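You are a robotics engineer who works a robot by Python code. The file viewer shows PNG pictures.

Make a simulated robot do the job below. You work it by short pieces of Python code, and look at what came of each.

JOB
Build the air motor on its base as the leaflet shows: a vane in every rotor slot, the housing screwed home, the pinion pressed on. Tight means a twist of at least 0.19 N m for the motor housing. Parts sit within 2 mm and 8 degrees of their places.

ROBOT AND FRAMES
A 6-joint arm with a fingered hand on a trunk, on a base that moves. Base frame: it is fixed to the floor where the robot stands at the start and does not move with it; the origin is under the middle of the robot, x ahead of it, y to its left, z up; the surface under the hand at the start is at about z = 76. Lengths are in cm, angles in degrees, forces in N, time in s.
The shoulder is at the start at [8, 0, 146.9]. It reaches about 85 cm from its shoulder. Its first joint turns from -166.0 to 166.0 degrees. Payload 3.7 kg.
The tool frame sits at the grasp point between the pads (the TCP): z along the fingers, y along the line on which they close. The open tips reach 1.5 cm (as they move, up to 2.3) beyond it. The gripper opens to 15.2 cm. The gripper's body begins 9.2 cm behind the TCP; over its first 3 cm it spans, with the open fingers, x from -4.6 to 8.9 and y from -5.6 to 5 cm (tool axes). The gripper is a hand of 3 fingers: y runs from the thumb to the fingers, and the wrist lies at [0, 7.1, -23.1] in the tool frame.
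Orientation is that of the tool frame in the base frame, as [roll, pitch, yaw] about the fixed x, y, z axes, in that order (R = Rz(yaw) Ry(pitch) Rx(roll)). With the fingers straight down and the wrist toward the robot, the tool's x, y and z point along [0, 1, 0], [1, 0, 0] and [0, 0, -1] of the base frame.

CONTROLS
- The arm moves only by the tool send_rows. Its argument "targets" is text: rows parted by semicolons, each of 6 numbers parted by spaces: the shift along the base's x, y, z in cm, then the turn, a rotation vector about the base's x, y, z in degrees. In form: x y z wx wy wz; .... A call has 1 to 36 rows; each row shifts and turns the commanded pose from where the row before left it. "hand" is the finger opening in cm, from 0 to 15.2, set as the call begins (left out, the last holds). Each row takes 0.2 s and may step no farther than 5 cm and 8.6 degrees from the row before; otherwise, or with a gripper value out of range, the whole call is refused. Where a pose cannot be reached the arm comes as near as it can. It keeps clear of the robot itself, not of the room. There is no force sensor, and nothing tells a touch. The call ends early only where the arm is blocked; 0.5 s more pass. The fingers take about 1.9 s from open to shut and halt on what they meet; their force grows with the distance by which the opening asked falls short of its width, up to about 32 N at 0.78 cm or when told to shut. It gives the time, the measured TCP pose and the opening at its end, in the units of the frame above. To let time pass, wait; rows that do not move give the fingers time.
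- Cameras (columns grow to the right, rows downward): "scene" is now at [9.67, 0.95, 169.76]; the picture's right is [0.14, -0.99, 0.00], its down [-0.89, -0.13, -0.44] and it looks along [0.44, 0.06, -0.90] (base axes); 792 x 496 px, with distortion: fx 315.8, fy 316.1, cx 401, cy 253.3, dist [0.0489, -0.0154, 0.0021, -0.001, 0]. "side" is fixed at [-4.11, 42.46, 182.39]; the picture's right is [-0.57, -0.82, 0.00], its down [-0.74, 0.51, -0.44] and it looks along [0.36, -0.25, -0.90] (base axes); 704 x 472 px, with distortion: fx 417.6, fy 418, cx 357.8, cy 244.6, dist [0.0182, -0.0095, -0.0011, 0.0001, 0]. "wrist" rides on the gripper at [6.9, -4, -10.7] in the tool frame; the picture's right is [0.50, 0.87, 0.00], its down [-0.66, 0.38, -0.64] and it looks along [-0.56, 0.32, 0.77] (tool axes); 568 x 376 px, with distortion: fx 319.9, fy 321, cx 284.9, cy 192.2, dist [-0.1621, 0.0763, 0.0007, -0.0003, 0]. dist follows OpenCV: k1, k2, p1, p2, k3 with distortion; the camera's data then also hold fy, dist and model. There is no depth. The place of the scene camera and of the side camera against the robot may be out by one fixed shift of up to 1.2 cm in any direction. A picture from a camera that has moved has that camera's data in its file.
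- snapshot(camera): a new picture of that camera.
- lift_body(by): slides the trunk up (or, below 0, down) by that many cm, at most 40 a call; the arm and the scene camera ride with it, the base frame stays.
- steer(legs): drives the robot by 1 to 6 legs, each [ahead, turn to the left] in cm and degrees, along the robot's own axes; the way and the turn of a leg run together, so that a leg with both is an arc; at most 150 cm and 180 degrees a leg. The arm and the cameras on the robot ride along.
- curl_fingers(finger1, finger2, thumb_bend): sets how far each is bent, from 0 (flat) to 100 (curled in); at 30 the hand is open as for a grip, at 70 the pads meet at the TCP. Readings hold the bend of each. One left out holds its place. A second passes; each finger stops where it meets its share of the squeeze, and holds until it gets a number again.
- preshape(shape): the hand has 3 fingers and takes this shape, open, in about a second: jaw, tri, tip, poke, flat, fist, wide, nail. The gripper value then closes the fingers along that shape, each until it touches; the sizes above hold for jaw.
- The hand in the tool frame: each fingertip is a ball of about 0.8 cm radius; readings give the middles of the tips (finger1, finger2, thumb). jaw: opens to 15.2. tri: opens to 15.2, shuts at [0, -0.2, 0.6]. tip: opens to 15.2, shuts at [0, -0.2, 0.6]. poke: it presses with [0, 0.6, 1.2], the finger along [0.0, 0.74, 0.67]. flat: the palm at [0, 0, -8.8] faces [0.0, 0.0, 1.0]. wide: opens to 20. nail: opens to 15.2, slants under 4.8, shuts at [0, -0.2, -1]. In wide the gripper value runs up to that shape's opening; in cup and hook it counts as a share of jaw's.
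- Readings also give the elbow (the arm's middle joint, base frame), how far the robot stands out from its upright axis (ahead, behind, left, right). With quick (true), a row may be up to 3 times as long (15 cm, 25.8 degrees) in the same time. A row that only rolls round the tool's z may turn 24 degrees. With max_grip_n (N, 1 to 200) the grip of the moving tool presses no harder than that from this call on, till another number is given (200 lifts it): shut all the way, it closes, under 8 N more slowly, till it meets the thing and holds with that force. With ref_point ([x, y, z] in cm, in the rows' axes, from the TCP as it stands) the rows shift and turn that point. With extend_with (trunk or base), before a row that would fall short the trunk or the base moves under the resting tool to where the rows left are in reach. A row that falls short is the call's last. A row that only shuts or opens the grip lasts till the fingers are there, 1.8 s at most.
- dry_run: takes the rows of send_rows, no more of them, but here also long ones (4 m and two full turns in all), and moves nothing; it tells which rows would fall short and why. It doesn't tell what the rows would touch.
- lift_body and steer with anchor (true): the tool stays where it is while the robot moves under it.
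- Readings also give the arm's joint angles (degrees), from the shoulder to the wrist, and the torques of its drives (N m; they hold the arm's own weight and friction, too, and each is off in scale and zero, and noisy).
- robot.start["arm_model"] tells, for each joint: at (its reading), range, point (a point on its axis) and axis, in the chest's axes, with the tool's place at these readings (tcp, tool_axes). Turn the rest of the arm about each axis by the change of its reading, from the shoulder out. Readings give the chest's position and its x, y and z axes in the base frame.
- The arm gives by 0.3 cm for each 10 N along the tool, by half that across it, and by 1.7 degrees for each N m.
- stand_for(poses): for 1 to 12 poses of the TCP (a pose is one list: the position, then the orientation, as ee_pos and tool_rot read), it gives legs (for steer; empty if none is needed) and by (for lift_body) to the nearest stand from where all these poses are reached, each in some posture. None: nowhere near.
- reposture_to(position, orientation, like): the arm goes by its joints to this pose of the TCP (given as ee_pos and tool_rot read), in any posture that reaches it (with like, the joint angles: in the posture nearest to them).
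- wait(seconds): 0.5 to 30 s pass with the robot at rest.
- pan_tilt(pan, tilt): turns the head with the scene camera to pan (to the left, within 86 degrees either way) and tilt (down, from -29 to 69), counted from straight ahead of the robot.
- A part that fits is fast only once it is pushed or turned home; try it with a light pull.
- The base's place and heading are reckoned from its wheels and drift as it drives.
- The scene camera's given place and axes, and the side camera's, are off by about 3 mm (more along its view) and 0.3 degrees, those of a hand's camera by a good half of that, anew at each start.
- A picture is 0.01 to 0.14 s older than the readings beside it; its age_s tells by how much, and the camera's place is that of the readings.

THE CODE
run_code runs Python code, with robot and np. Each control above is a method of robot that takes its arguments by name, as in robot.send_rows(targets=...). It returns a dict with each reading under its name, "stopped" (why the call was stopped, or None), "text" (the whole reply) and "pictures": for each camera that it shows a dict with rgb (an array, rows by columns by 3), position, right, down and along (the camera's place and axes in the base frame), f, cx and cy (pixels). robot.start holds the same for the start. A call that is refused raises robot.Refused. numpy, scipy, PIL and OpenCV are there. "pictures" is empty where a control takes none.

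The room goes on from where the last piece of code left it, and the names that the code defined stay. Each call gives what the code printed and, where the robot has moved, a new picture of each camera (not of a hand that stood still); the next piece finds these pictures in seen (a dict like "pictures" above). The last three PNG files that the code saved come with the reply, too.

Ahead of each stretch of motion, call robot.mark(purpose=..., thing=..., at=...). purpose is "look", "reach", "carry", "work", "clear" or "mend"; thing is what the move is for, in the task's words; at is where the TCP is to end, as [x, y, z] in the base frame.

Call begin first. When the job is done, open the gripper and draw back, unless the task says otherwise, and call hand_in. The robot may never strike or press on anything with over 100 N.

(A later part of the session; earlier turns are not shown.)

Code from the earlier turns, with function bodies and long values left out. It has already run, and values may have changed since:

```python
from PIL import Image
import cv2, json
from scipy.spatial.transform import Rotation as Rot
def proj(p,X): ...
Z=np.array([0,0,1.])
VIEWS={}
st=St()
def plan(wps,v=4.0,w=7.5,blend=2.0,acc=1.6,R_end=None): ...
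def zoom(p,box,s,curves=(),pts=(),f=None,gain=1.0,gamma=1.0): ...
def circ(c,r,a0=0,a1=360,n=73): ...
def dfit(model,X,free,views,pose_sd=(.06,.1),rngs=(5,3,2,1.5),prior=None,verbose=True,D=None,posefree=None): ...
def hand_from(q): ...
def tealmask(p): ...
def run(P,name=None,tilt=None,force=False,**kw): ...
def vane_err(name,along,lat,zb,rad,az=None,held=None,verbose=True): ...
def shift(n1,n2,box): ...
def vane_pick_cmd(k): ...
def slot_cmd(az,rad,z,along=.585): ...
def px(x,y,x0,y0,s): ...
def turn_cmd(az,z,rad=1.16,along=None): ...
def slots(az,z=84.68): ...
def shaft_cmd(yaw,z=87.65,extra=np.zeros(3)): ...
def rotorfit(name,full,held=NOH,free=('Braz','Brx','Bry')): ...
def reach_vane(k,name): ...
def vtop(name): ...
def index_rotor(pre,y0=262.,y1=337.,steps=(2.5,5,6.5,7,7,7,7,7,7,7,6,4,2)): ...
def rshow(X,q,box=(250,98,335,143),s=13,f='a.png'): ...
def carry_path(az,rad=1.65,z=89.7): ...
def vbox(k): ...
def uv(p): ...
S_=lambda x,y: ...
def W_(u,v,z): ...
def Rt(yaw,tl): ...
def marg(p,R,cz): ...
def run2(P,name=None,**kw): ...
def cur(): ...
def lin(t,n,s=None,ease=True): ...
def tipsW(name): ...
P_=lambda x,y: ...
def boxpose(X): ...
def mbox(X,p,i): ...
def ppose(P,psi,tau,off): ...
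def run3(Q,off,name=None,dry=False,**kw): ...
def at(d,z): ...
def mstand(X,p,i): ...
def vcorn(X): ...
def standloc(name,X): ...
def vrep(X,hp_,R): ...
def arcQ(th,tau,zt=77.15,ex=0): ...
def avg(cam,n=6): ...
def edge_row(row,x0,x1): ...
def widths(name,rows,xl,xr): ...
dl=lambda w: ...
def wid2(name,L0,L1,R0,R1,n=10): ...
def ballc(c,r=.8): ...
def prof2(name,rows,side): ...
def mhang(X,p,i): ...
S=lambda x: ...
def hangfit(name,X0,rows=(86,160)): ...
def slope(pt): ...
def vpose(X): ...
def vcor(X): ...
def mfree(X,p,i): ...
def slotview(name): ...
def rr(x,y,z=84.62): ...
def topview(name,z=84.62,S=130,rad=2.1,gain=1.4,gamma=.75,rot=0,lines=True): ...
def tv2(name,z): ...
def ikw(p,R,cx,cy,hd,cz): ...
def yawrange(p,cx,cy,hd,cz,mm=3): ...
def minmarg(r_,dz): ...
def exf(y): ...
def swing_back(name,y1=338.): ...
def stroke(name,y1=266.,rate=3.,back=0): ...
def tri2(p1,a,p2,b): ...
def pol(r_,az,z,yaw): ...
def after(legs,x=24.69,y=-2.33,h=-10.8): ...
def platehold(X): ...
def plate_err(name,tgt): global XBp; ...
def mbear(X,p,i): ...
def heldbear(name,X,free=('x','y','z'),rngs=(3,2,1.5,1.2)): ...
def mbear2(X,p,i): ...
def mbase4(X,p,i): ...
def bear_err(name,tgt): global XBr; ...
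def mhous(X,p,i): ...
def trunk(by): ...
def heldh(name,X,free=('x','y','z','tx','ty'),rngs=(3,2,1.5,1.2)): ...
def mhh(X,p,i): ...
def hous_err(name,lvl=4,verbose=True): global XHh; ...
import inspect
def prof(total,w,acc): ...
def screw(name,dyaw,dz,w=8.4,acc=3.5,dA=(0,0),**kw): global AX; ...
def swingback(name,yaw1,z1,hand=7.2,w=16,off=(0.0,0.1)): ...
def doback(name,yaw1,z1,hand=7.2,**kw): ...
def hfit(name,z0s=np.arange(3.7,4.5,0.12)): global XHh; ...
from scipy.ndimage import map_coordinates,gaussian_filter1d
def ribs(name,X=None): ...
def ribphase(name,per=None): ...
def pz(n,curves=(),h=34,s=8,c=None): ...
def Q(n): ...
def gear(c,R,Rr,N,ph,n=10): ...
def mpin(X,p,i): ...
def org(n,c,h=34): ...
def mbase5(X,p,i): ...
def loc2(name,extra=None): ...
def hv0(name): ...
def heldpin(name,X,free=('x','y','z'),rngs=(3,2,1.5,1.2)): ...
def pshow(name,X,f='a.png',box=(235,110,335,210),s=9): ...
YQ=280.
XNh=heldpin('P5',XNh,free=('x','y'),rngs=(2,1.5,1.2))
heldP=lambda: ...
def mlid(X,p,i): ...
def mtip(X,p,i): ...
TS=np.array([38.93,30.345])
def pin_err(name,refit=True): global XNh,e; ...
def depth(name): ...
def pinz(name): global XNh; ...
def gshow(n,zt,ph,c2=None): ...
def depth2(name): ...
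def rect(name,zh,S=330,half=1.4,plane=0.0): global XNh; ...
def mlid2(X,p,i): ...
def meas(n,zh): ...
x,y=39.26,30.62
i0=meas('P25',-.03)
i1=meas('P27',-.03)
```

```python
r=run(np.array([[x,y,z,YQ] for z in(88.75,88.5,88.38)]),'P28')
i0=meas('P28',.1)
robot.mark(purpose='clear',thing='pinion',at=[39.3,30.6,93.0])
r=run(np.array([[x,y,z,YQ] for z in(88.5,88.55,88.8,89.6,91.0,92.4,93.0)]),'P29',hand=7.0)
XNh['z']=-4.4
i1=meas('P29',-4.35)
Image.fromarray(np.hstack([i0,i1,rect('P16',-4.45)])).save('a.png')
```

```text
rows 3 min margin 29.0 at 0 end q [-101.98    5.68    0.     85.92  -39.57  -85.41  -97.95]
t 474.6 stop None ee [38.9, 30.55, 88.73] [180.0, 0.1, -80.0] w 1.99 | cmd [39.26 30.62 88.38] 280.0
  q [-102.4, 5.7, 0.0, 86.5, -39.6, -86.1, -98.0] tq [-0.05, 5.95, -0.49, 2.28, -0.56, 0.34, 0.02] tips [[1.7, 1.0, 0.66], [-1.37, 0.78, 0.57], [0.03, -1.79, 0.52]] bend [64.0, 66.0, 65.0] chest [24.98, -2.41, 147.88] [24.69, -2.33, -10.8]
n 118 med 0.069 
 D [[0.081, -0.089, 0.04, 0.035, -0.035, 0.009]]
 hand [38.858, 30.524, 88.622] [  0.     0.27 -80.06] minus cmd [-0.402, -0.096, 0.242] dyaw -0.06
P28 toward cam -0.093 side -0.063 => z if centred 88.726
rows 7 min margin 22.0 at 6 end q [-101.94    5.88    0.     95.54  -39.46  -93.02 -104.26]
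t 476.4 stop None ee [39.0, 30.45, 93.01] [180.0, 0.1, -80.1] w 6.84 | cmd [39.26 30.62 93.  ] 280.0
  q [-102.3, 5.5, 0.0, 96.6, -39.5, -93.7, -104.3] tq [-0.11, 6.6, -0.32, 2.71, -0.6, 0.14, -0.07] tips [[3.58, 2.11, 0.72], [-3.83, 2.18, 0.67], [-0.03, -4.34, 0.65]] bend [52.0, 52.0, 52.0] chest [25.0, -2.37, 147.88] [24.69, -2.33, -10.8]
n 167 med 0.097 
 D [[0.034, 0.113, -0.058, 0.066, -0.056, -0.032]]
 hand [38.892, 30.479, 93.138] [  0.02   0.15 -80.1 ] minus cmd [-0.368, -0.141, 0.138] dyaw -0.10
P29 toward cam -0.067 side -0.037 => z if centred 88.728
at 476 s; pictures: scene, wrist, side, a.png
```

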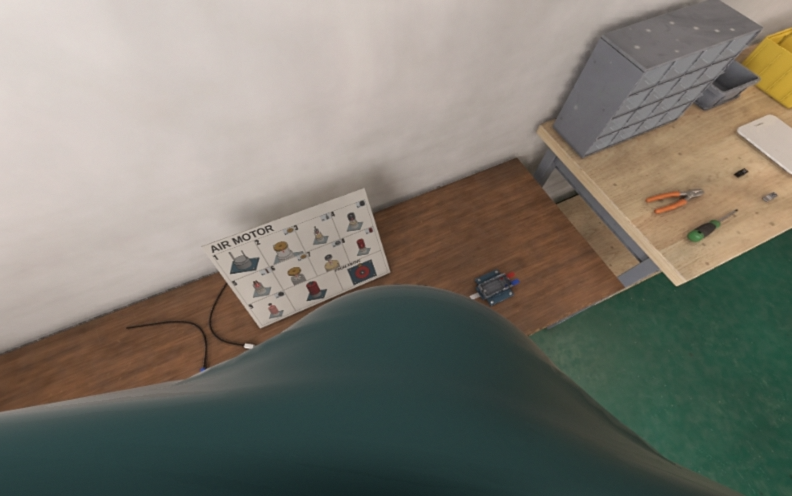

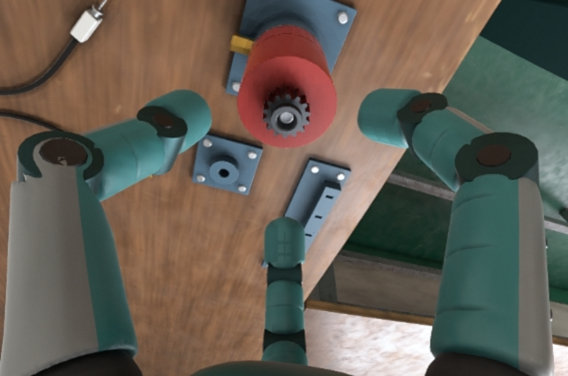

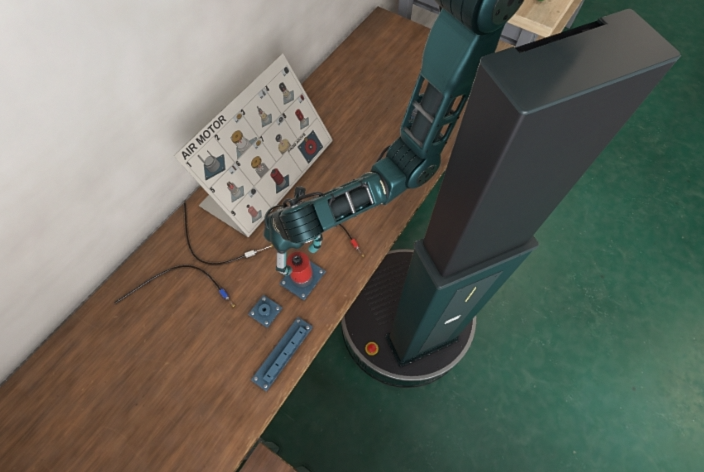

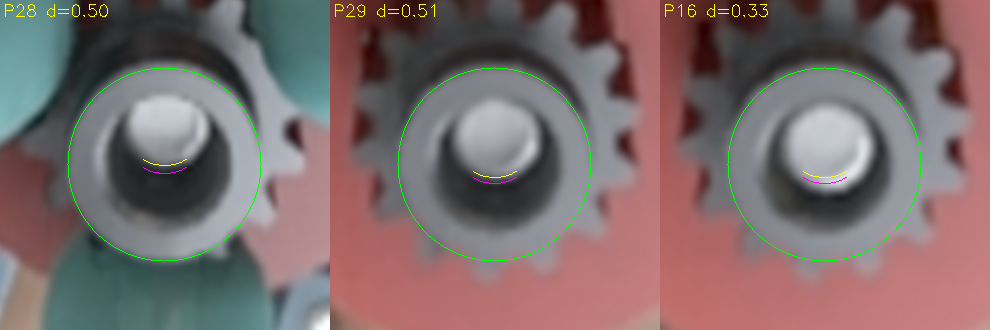

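```python
def rect2(n,z=88.10,S=300):
    q=Q(n);qm=dict(q);qm['mask']=cv2.dilate(tealmask(q).astype(np.uint8),np.ones((3,3),np.uint8))>0
    m=np.zeros(qm['mask'].shape,np.uint8);pts=np.vstack([circ(np.r_[TS,z_],1.4,0,360,24) for z_ in(86.9,88.3)]+[circ(np.r_[TS,88.9],1.0,0,360,24)])
    cv2.fillConvexPoly(m,cv2.convexHull(np.round(proj(q,pts)).astype(np.int32)),1);qm['mask']|=m>0
    L_=dfit(mlid2,dict(x=38.935,y=30.29,z=86.82),['x','y'],[qm],pose_sd=None,rngs=(1.5,1.2),verbose=False)
    c=np.array([L_['x'],L_['y'],z]);ca=np.array([np.cos(np.radians(310)),np.sin(np.radians(310)),0]);cl=np.cross(ca,Z)
    t=np.linspace(-1.1,1.1,S);s_=np.linspace(2.4,0.2,S);A,B=np.meshgrid(t,s_);u=proj(q,(c+A[...,None]*cl+B[...,None]*ca).reshape(-1,3))
    im=np.stack([map_coordinates(q['rgb'][...,k].astype(float),[u[:,1],u[:,0]],order=3).reshape(S,S) for k in range(3)],-1)
    im=np.clip(255*(np.clip(im,0,255)/160)**.6,0,255).astype(np.uint8).copy()
    for v,col in((1.2,(255,255,0)),(1.3,(0,255,255)),(1.4,(255,0,255))):
        yy=int((2.4-v)/2.2*(S-1));cv2.line(im,(0,yy),(40,yy),col,1);cv2.line(im,(S-40,yy),(S,yy),col,1);cv2.line(im,(145,yy),(155,yy),col,1)
    cv2.putText(im,n,(3,16),0,.55,(255,255,0),1);return im
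ims=[rect2(n) for n in('P11','P13','P14','P15','P16','P17','P21','P23','P26','P29')]
Image.fromarray(np.vstack([np.hstack(ims[:5]),np.hstack(ims[5:])])).save('a.png')
```

```text
at 476 s; pictures: a.png
```

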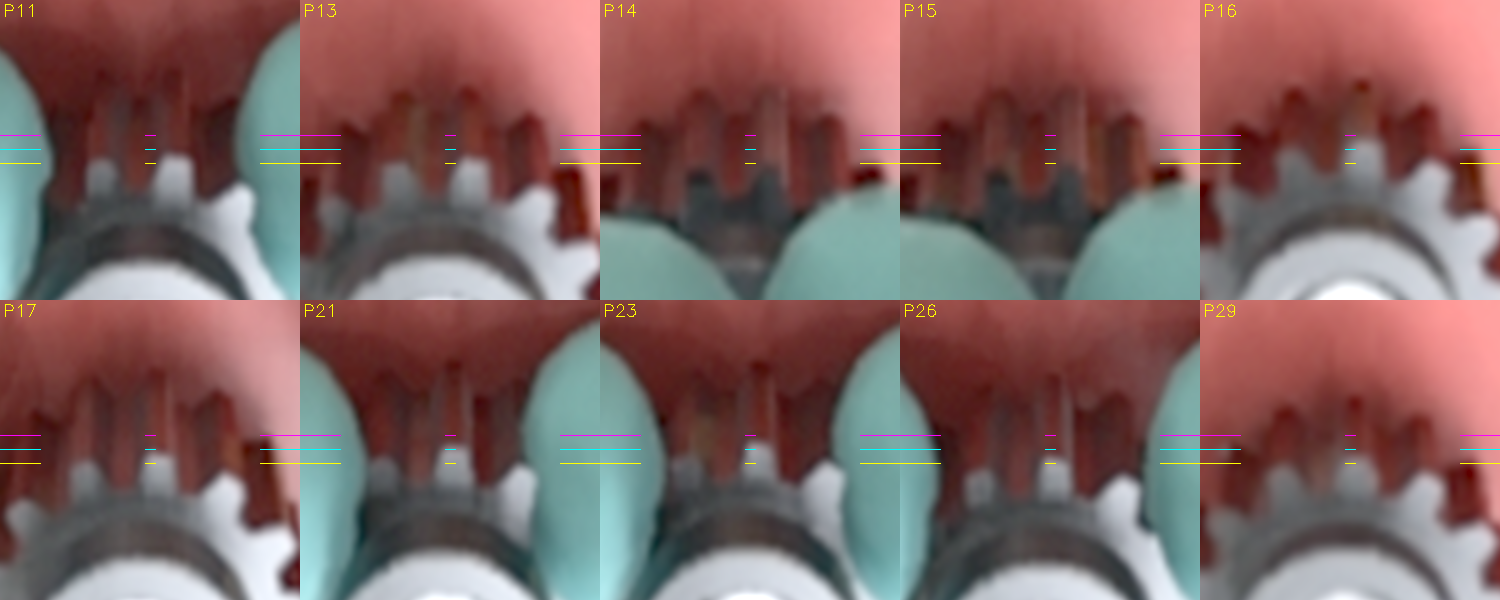

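```python
am=robot.start['arm_model'];print({k:(v if k!='joints' else len(v)) for k,v in am.items()} if isinstance(am,dict) else am)
def up(n,box,s): 
    return zoom(VIEWS[n],box,s,gamma=.9)
ims=[up('T14_1',(175,296,265,376),5),up('T15',(205,296,295,376),5),up('T17',(130,296,220,376),5)]
Image.fromarray(np.hstack([im[::-1,::-1] for im in ims])).save('a.png')
cand=[]
LP=None
for k,p in VIEWS.items():
    if 'position' in p and p['rgb'].shape[1]==568:
        wh=((p['rgb'].min(2)>150)&(np.ptp(p['rgb'].astype(int),axis=2)<22));cand.append((wh.mean(),k))
print(sorted(cand)[::-1][:12])
```

```text
{'at': [0.31, 7.4, 0.0, 66.43, -0.25, -113.8, -0.36], 'range': [[-164.0, 164.0], [-66.0, 124.0], [0.0, 0.0], [2.0, 147.0], [-164.0, 164.0], [-115.0, 55.0], [-172.0, 172.0]], 'point': [[8.0, 0.0, 9.83], [8.0, 0.0, 0.01], [9.32, -0.01, -10.15], [15.87, -0.04, -33.39], [22.94, -0.08, -39.09], [40.03, -0.17, -44.04], [35.54, -0.18, -49.4]], 'axis': [[0.0, 0.0, -1.0], [-0.0053, -1.0, 0.0], [0.0, 0.0, 0.0], [-0.0053, -1.0, 0.0], [0.9605, -0.0051, -0.2783], [-0.0041, -1.0, 0.0041], [-0.6423, -0.0005, -0.7665]], 'slides': [False, False, False, False, False, False, False], 'tcp': [32.98, -0.18, -67.1], 'tool_axes': [[-0.0007, 1.0, -0.0001], [1.0, 0.0007, 0.0007], [0.0007, -0.0001, -1.0]]}
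[(np.float64(0.21842691789032065), 'l0'), (np.float64(0.19724396913395265), 'c0'), (np.float64(0.1711305064429128), 'm24'), (np.float64(0.13265095894516032), 'm29'), (np.float64(0.13253390020976927), 'm26'), (np.float64(0.1319251947857357), 'm27'), (np.float64(0.12977599640395565), 'm30'), (np.float64(0.12848366796523825), 'm28'), (np.float64(0.1253511762061732), 'm25'), (np.float64(0.12368894216362002), 'm31'), (np.float64(0.12321602487264009), 'T17'), (np.float64(0.12149760263709919), 'T11_1')]
at 476 s; pictures: a.png
```

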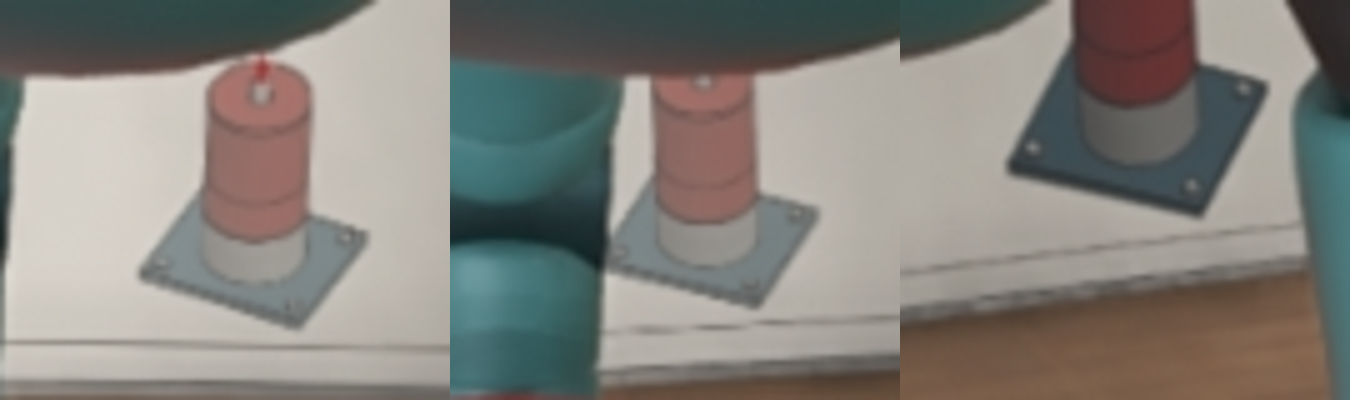

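```python
def fk(q,r):
    pts=[np.array(p,float) for p in am['point']];ax=[np.array(a,float) for a in am['axis']];tcp=np.array(am['tcp'],float)
    for i in range(7):
        if np.linalg.norm(ax[i])<.5: continue
        Rr=Rot.from_rotvec(ax[i]/np.linalg.norm(ax[i])*np.radians(q[i]-am['at'][i])).as_matrix()
        for j in range(i+1,7): pts[j]=pts[i]+Rr@(pts[j]-pts[i]);ax[j]=Rr@ax[j]
        tcp=pts[i]+Rr@(tcp-pts[i])
    C=np.array(r['chest axes']).T;c=np.array(r['chest position'])
    return [c+C@p for p in pts],[C@a for a in ax],c+C@tcp
def force(r,r0,dz=-1.6,mom=False):
    pts,ax,t=fk(r['joint angles'],r);t=t+Z*dz;I=[0,1,3,4,5,6]
    J=np.array([np.r_[np.cross(ax[i],(t-pts[i])/100),ax[i]] for i in I]);d=(np.array(r['joint torques'])-np.array(r0['joint torques']))[I]
    w=1/np.array([.4,.6,.35,.15,.15,.07]);A=J if mom else J[:,:3]
    f=np.linalg.lstsq(A*w[:,None],d*w,rcond=None)[0];return np.round(f,1),np.round(d-A@f,2)
r0=VIEWS['P13']['r']
for n in('P10','P11','P12','P14','P15','P21','P23','P26','P27'): print(n,*force(VIEWS[n]['r'],VIEWS['P9']['r'] if n not in('P14','P15') else r0))
Image.fromarray(np.hstack([VIEWS['l0']['rgb'],VIEWS['c0']['rgb']])).resize((1704,564),Image.BICUBIC).save('a.png')
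```

```text
P10 [-0.3  0.5 -5.7] [ 0.06 -0.43  0.19  0.02  0.06 -0.01]
P11 [ -1.    1.5 -12.4] [ 0.3  -0.6   0.33  0.07  0.12 -0.04]
P12 [0.9 0.5 3.8] [-0.19  0.43 -0.23 -0.03  0.03 -0.03]
P14 [  0.8   2.4 -20.3] [ 0.67 -1.27  0.7   0.15  0.17 -0.04]
P15 [  0.9   6.5 -37.3] [ 0.47 -1.53  0.75  0.14  0.36 -0.13]
P21 [ -1.2   2.3 -18.3] [ 0.82 -0.38  0.39  0.18  0.17 -0.08]
P23 [-0.   0.9 -4. ] [-0.    0.27 -0.11  0.    0.01 -0.01]
P26 [-0.2  1.9 -7.2] [ 0.15 -0.33  0.18  0.04  0.12 -0.05]
P27 [ 0.6 -0.2  3.3] [-0.16  0.5  -0.25 -0.03 -0.01 -0.01]
at 476 s; pictures: a.png
```

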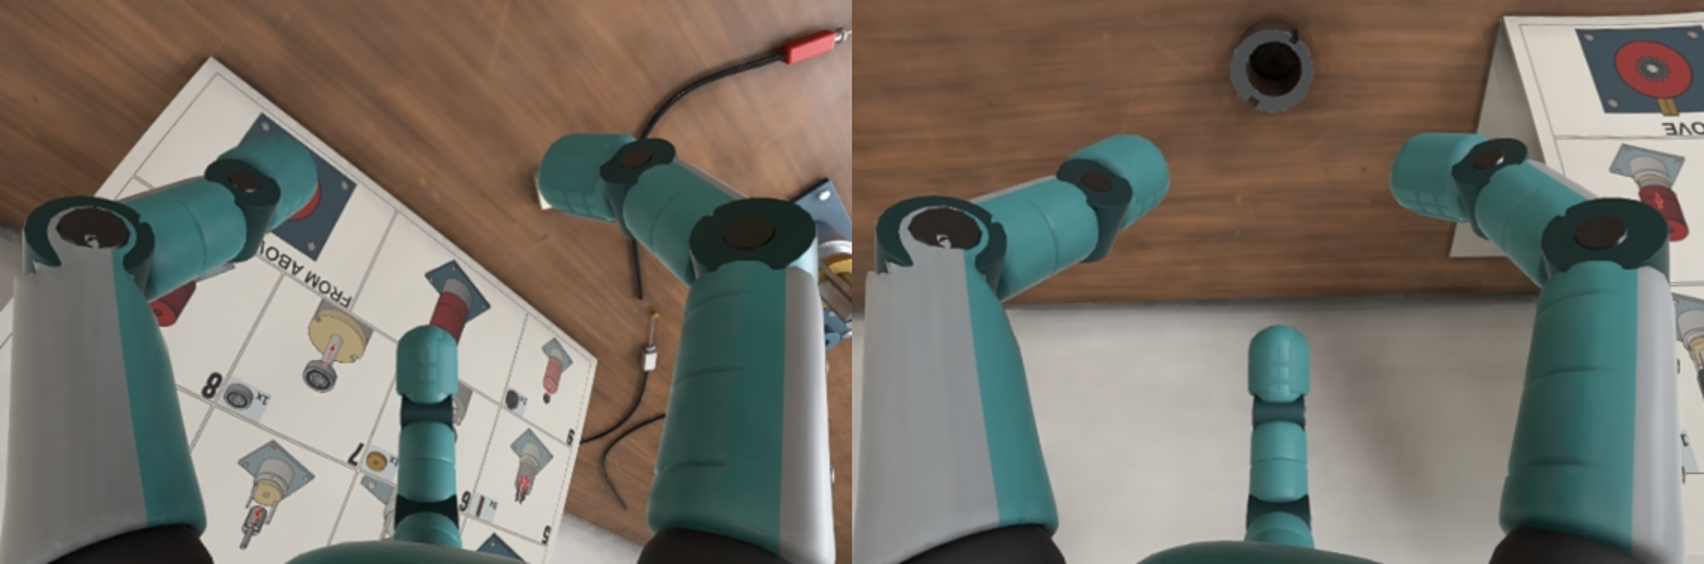

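```python
robot.mark(purpose='work',thing='pinion',at=[39.3,30.5,87.3])
x,y=39.31,30.58
zs=(92.7,92.1,91.5,91.1,90.75,90.5,90.25,89.9,89.4,88.9,88.45,88.2)
P=np.array([[x,y-0.045*max(0,90.15-z),z,YQ] for z in zs])
r=run(P,'P30',hand=0,max_grip_n=32)
print(force(r,r0));hp_,R=loc2('P30',heldP())
Image.fromarray(np.hstack([rect2('P30'),rect2('P15'),rect2('P16')])).save('a.png')
```

```text
rows 12 min margin 22.5 at 0 end q [-101.88    5.81    0.     85.23  -39.58  -84.95  -97.69]
t 479.2 stop None ee [38.98, 30.52, 89.85] [-179.5, 0.6, -80.2] w 0.78 | cmd [39.31 30.49 88.2 ] 280.0
  q [-102.4, 5.8, 0.0, 88.5, -39.8, -87.5, -99.0] tq [-0.31, -2.29, -0.51, -2.87, 1.72, 1.23, 0.37] tips [[1.12, 0.62, 0.43], [-0.9, 0.37, 0.55], [0.02, -0.76, 0.49]] bend [68.0, 70.0, 69.0] chest [24.88, -2.82, 147.81] [24.69, -2.33, -10.8]
(array([ -0.9,   4.7, -27.5]), array([ 0.54, -1.84,  0.9 ,  0.13,  0.29, -0.08]))
n 105 med 0.079 
 D [[-0.026, 0.039, 0.064, 0.028, -0.022, -0.039]]
 hand [38.852, 30.523, 89.79] [  0.56   0.61 -80.06] minus cmd [-0.458, 0.031, 1.59] dyaw -0.06
at 479 s; pictures: scene, wrist, side, a.png
```

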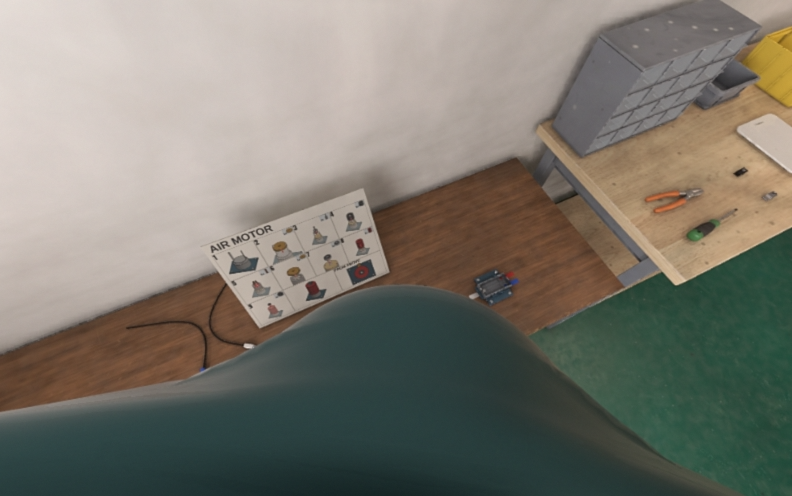

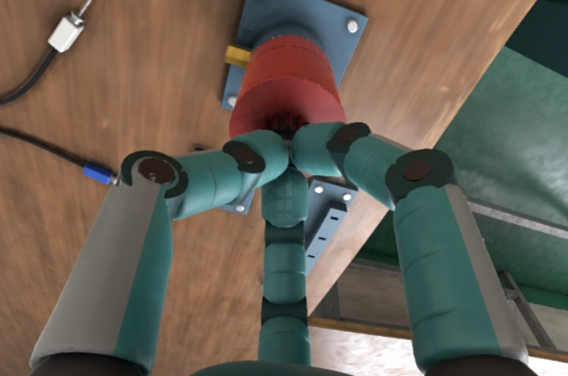

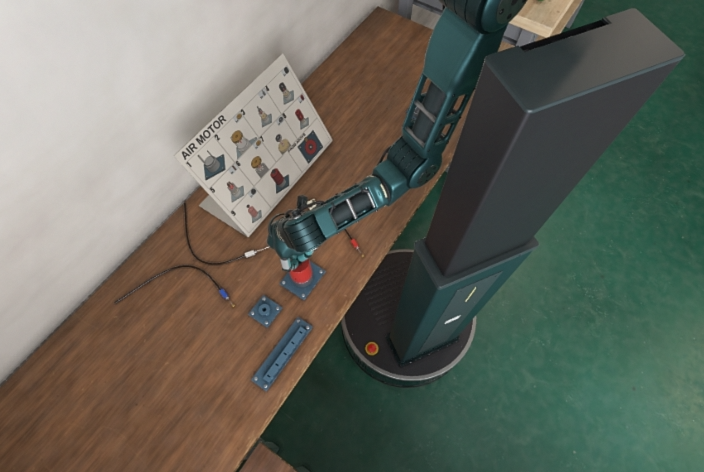

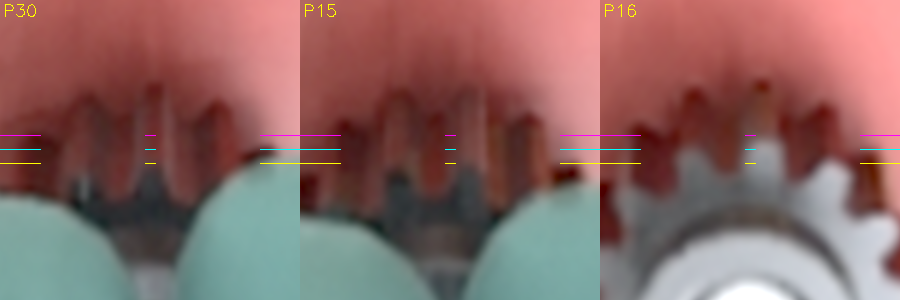

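```python
zs=(87.9,87.5,87.2,87.05)
P=np.array([[x,y-0.055*(90.15-z),z,YQ] for z in zs])
r=run(P,'P31')
print(force(r,r0));hp_,R=loc2('P31',heldP())
Image.fromarray(np.hstack([rect2('P31'),rect2('P30'),rect2('P16')])).save('a.png')
```

```text
rows 4 min margin 30.7 at 0 end q [-101.77    6.51    0.     81.69  -39.67  -82.84  -96.1 ]
clock: 480.3
ee_pos: [38.99, 30.41, 89.87]
tool_rot: [-179.6, 0.0, -80.0]
gripper_width: 0.48
shape: jaw
bend: [69.0, 70.0, 69.0]
fingertips: [[1.0, 0.62, 0.58], [-0.76, 0.47, 0.4], [-0.02, -0.65, 0.54]]
joint angles: [-102.4, 5.7, 0.0, 89.3, -39.8, -88.3, -99.8]
joint torques: [0.39, 7.63, -0.43, 2.31, -0.61, 2.21, 0.51]
elbow: [32.67, 3.07, 114.2]
joints allow a turn about the tool's z of: [50.0, -60.0]
trunk travel left (down, up): [-83.8, 0.2]
robot x, y, heading: [24.68, -2.33, -10.8]
stands out: [26.8, 26.8, 40.2, 30.4]
chest position: [24.87, -2.59, 147.78]
chest axes: [[0.9816, -0.191, 0.0007], [0.191, 0.9816, 0.0017], [-0.0011, -0.0015, 1.0]]
head pan, tilt: [8.1, 63.9]
stopped in row 4: the arm was blocked; the commanded pose is now the measured one
t 480.3 stop stopped in row 4: the arm was blocked; the commanded pose is now the measured one ee [38.99, 30.41, 89.87] [-179.6, 0.0, -80.0] w 0.48 | cmd [39.31 30.41 87.05] 280.0
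  q [-102.4, 5.7, 0.0, 89.3, -39.8, -88.3, -99.8] tq [0.39, 7.63, -0.43, 2.31, -0.61, 2.21, 0.51] tips [[1.0, 0.62, 0.58], [-0.76, 0.47, 0.4], [-0.02, -0.65, 0.54]] bend [69.0, 70.0, 69.0] chest [24.87, -2.59, 147.78] [24.68, -2.33, -10.8]
(array([ 2.8,  7.4, -8.3]), array([ 0.12, -0.15,  0.09,  0.08,  0.36, -0.18]))
n 98 med 0.069 
 D [[-0.039, 0.057, -0.046, -0.033, -0.043, -0.053]]
 hand [38.922, 30.513, 89.91] [  0.29   0.14 -80.03] minus cmd [-0.388, 0.104, 2.86] dyaw -0.03
at 480 s; pictures: scene, wrist, side, a.png
```

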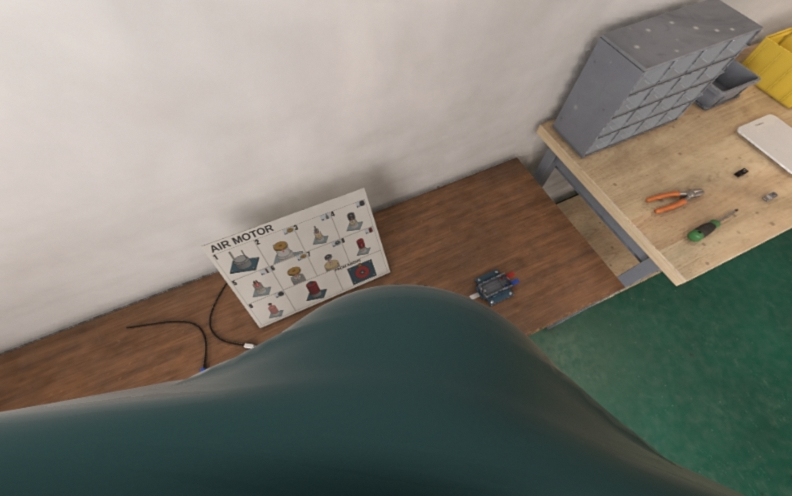

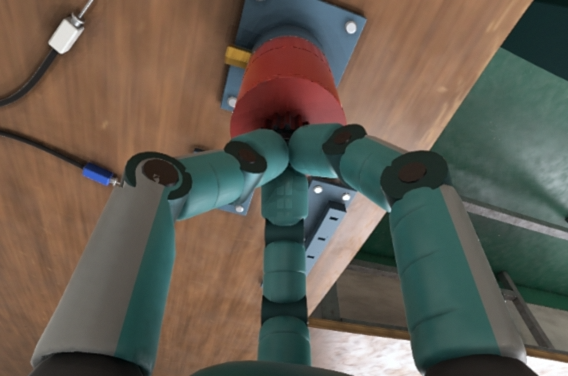

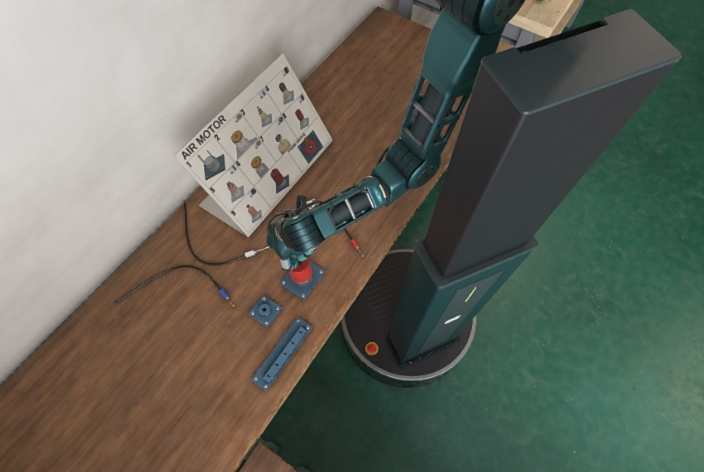

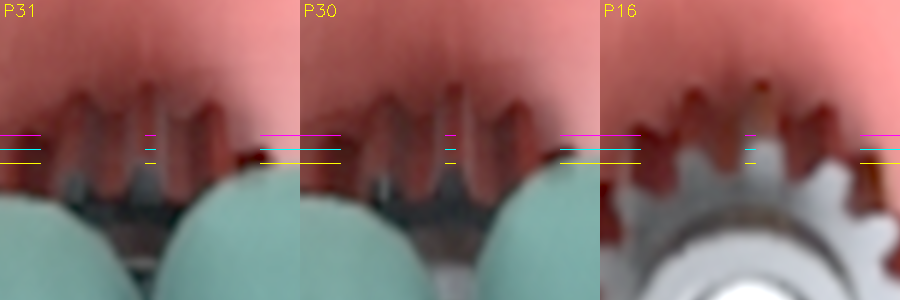

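```python
st.p=np.array(r['ee_pos'],float);st.R=Rot.from_euler('xyz',r['tool_rot'],degrees=True).as_matrix();st.tilt=np.zeros(3)
robot.mark(purpose='clear',thing='pinion',at=[39.2,30.5,93.0])
x0,y0=st.p[:2]
P=np.array([[x0,y0-.04,90.02,YQ],[x0,y0-.04,90.12,YQ],[x0,y0-.04,90.35,YQ],[x0+.05,y0,91.0,YQ],[x0+.15,y0+.05,92.2,YQ],[x0+.2,y0+.1,93.0,YQ]])
r=run(P,'P32',hand=7.0)
XNh['z']=-4.4
i1=meas('P32',-4.35)
Image.fromarray(np.hstack([i1,rect('P29',-4.35),rect('P16',-4.45)])).save('a.png')
```

```text
rows 6 min margin 21.9 at 5 end q [-101.91    5.93    0.     95.59  -39.41  -93.15 -104.38]
t 482.1 stop None ee [39.43, 30.85, 92.87] [179.8, 0.8, -80.1] w 7.1 | cmd [39.19 30.51 93.  ] 280.0
  q [-101.6, 5.8, 0.0, 95.5, -39.2, -92.2, -103.9] tq [-0.18, 6.6, -0.43, 2.71, -0.61, 0.34, 0.0] tips [[3.83, 2.18, 0.58], [-3.8, 2.23, 0.53], [0.04, -4.27, 0.62]] bend [51.0, 51.0, 51.0] chest [25.01, -2.28, 147.77] [24.69, -2.33, -10.8]
n 177 med 0.087 
 D [[-0.125, -0.078, 0.097, 0.027, -0.047, 0.013]]
 hand [39.261, 30.918, 92.799] [ -0.04   0.81 -80.11] minus cmd [0.071, 0.408, -0.201] dyaw -0.11
P32 toward cam -0.031 side -0.566 => z if centred 88.657
at 482 s; pictures: scene, wrist, side, a.png
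```

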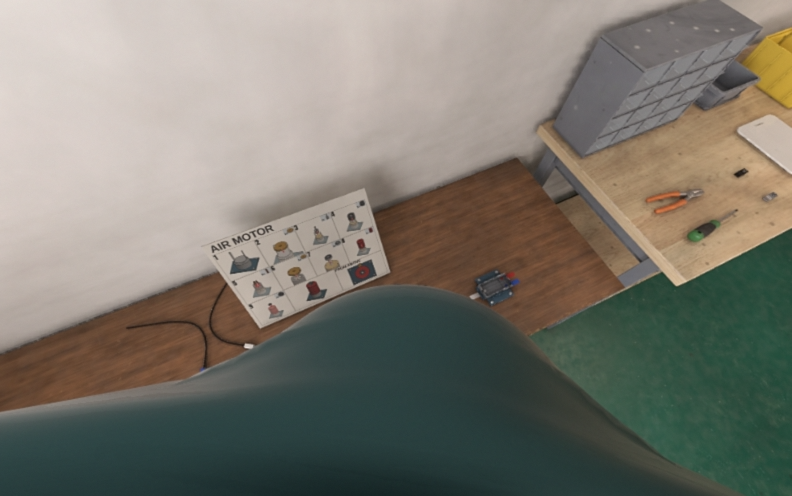

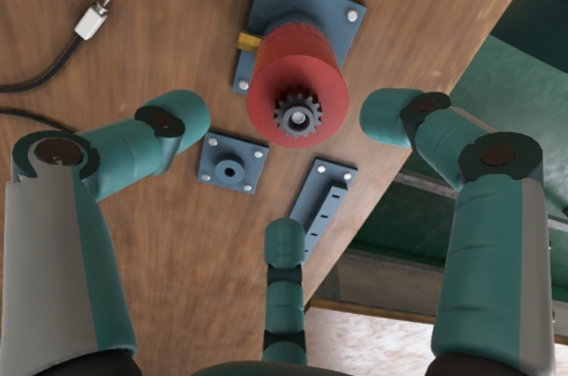

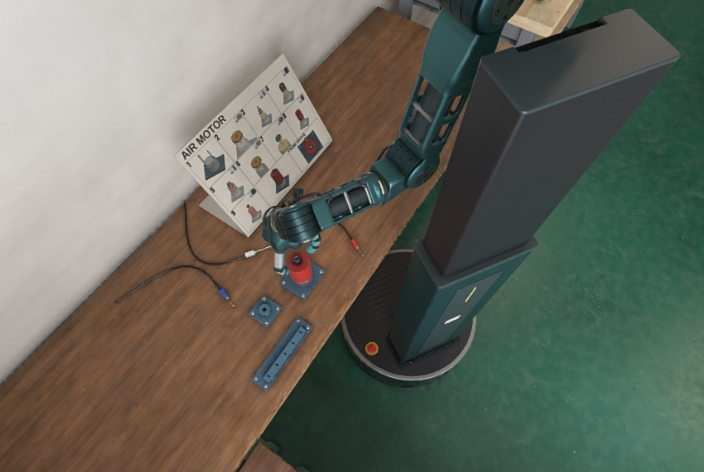

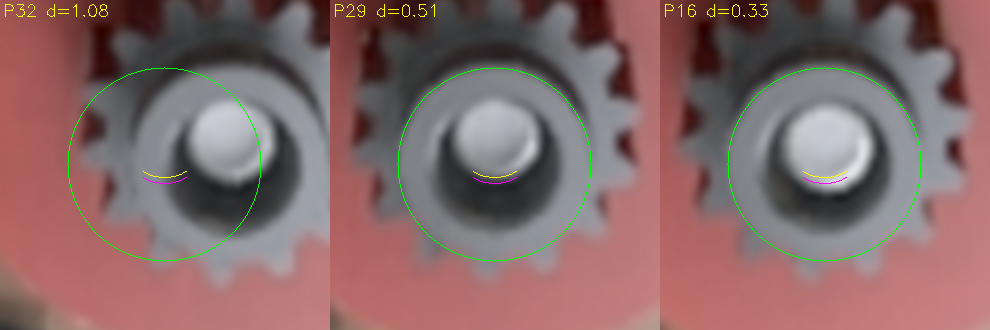

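```python
src=inspect.getsource(rect).replace('x=.12,y=.07','x=X0[0],y=X0[1]');exec(src)
src=inspect.getsource(meas).replace('x=.12,y=.07','x=X0[0],y=X0[1]');exec(src)
hp_,R=hand_from(VIEWS['P32']['q']);X0=R.T@(np.array([38.93,30.35,88.62])-hp_);print(X0)
XNh.update(x=X0[0],y=X0[1],z=X0[2])
i1=meas('P32',X0[2]);X0=(.12,.07)
Image.fromarray(np.vstack([np.hstack([i1,rect('P29',-4.35),rect('P16',-4.45)]),np.hstack([cv2.resize(rect2(n),(330,330)) for n in('P32','P29','P16')])])).save('a.png')
```

```text
[ 0.56 -0.42 -4.17]
n 178 med 0.086 
 D [[-0.125, -0.078, 0.097, 0.027, -0.047, 0.013]]
 hand [39.261, 30.918, 92.799] [ -0.04   0.81 -80.11] minus cmd [0.071, 0.408, -0.201] dyaw -0.11
P32 toward cam -0.056 side -0.002 => z if centred 88.705
at 482 s; pictures: a.png
```

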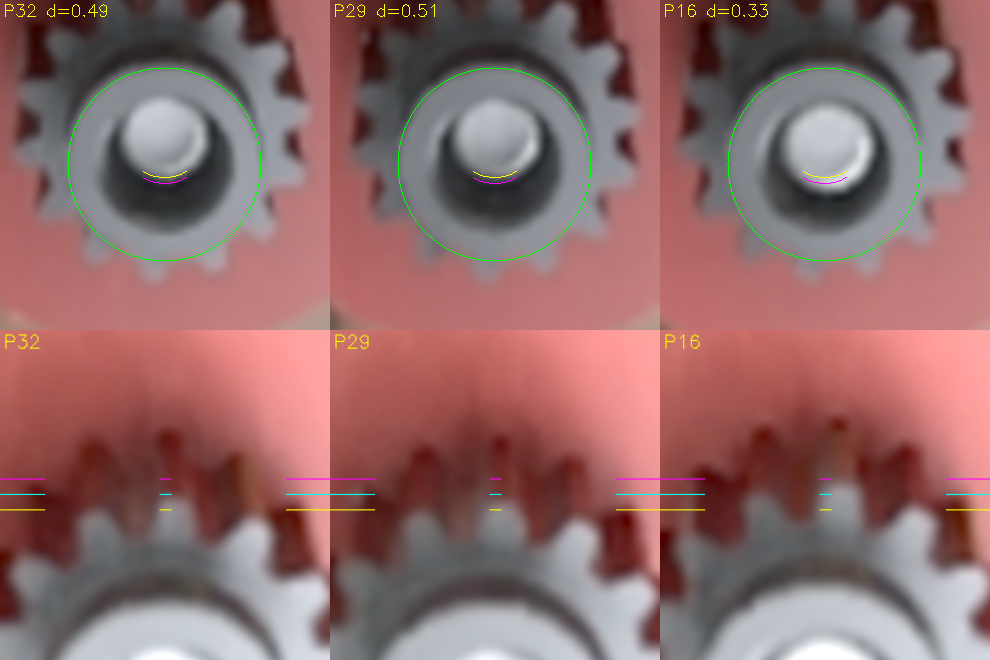

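```python
wps=[(st.p[0]+.3,st.p[1]-.6,99.0,286),(45.0,20.0,103.0,295)]
P=plan(wps,v=3.5,w=7.5,blend=4.0,acc=1.2)
robot.mark(purpose='clear',thing='air motor',at=[45.0,20.0,103.0])
r=run(P,'END',hand=10.0)
s=avg('side') if 'avg' in globals() else robot.snapshot(camera='side')['pictures']['side']
Image.fromarray(s['rgb']).crop((100,40,460,420)).resize((1080,1140),Image.BICUBIC).save('a.png')
zoom(VIEWS['END'],(0,0,568,376),2,f='b.png');
```

```text
rows 8 min margin 12.4 at 7 end q [ -85.62   -8.59    0.    134.59  -29.52  -96.51 -141.68]
t 484.1 stop None ee [45.2, 20.39, 102.76] [179.9, 0.6, -65.0] w 9.85 | cmd [ 45.  20. 103.] 295.0
  q [-84.9, -8.2, 0.0, 133.5, -28.8, -95.5, -141.5] tq [-0.37, 3.52, -0.58, 2.57, -0.45, 0.66, -0.02] tips [[5.12, 2.88, 0.61], [-4.96, 2.93, 0.61], [0.07, -5.82, 0.6]] bend [44.0, 44.0, 45.0] chest [25.01, -2.29, 147.77] [24.69, -2.33, -10.8]
at 484 s; pictures: scene, wrist, side, a.png, b.png
```

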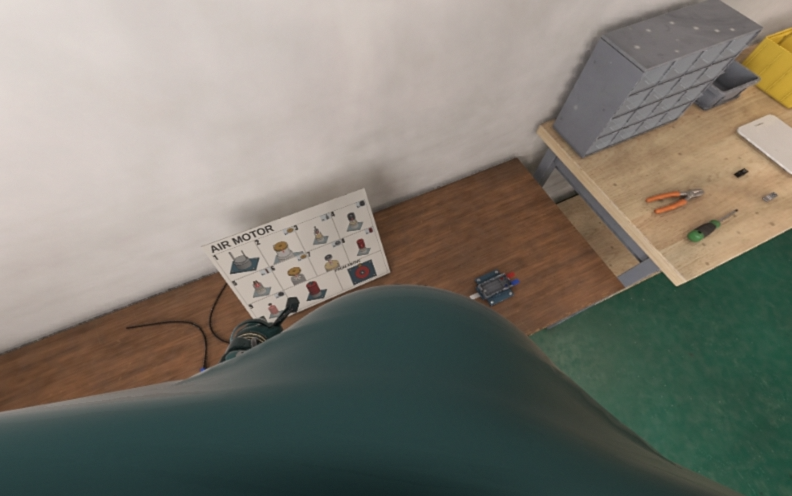

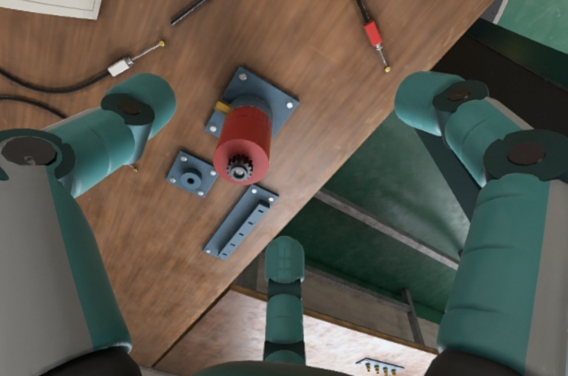

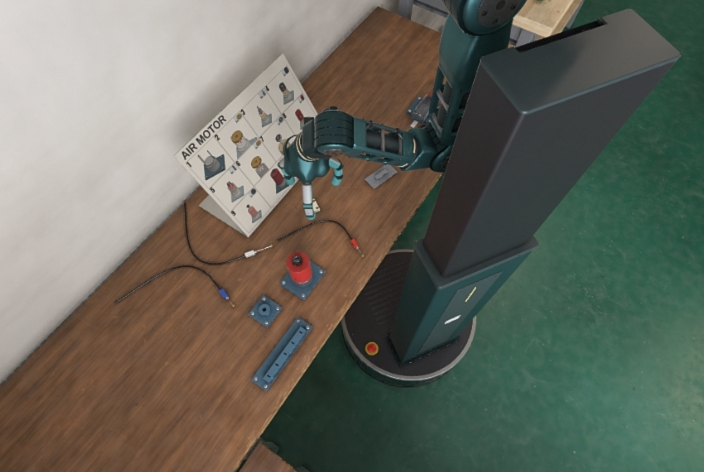

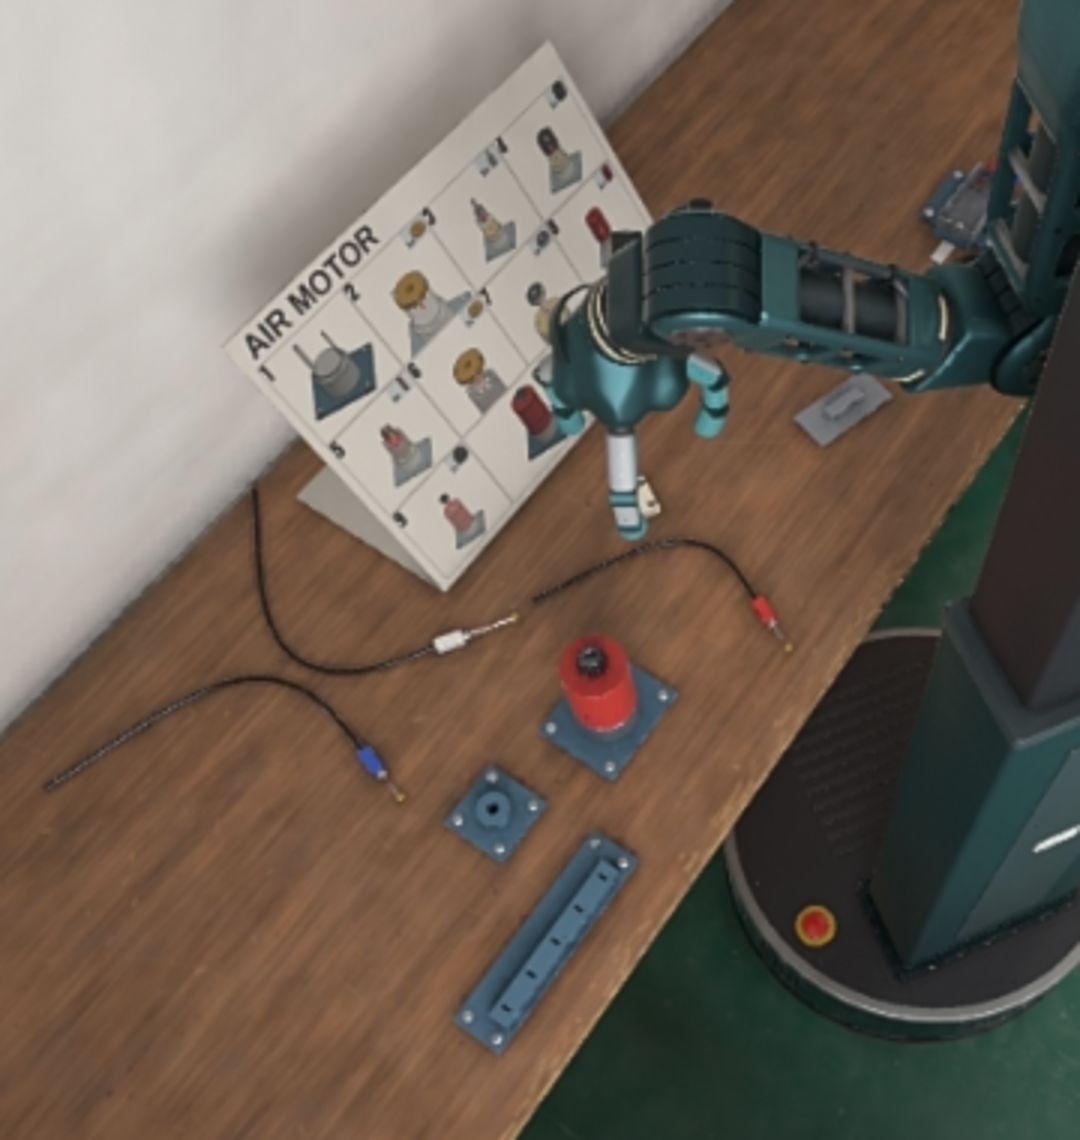

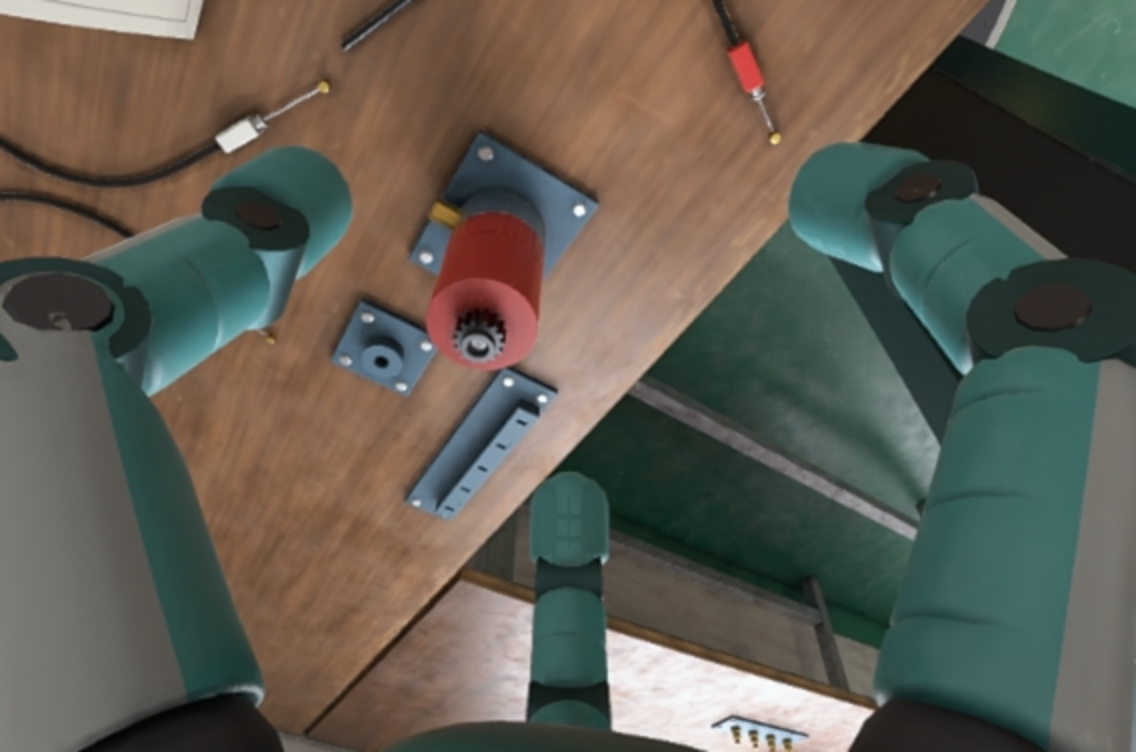

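```python
s0=robot.start['pictures']['side']['rgb']
Image.fromarray(np.hstack([s0[40:420,100:460],s['rgb'][40:420,100:460]])).resize((1800,950),Image.BICUBIC).save('a.png')
```

```text
at 484 s; pictures: a.png
```

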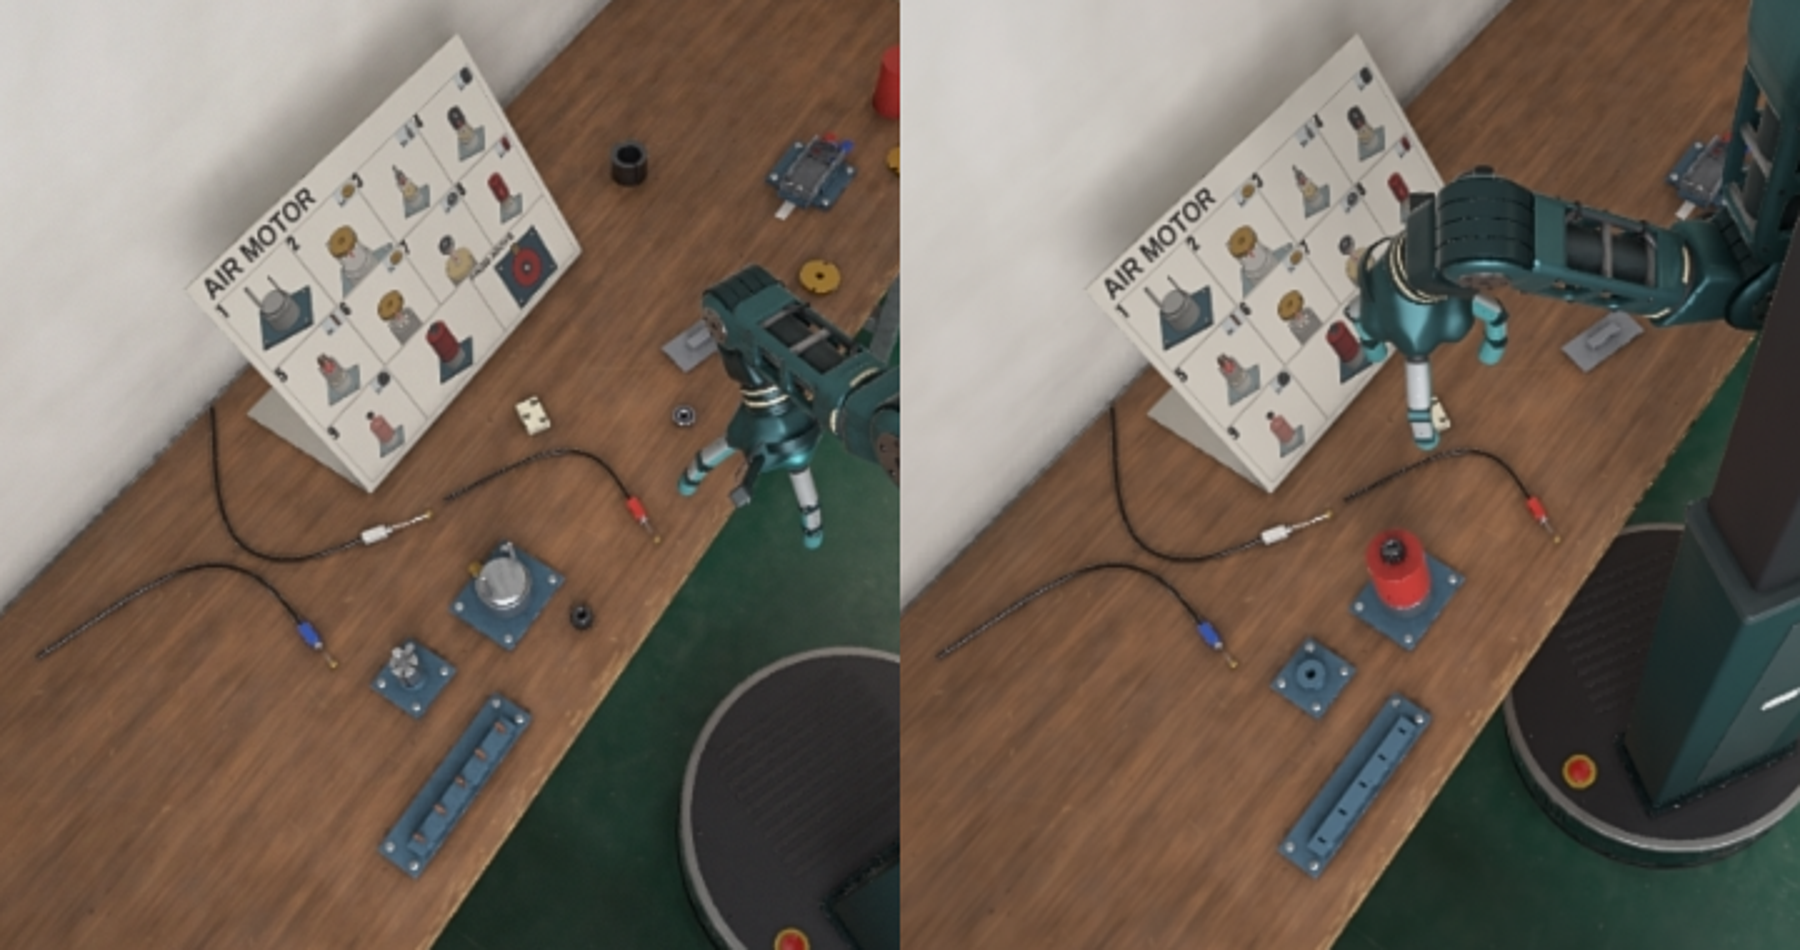

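Request:
hand_in()

```text
Handed in.
```

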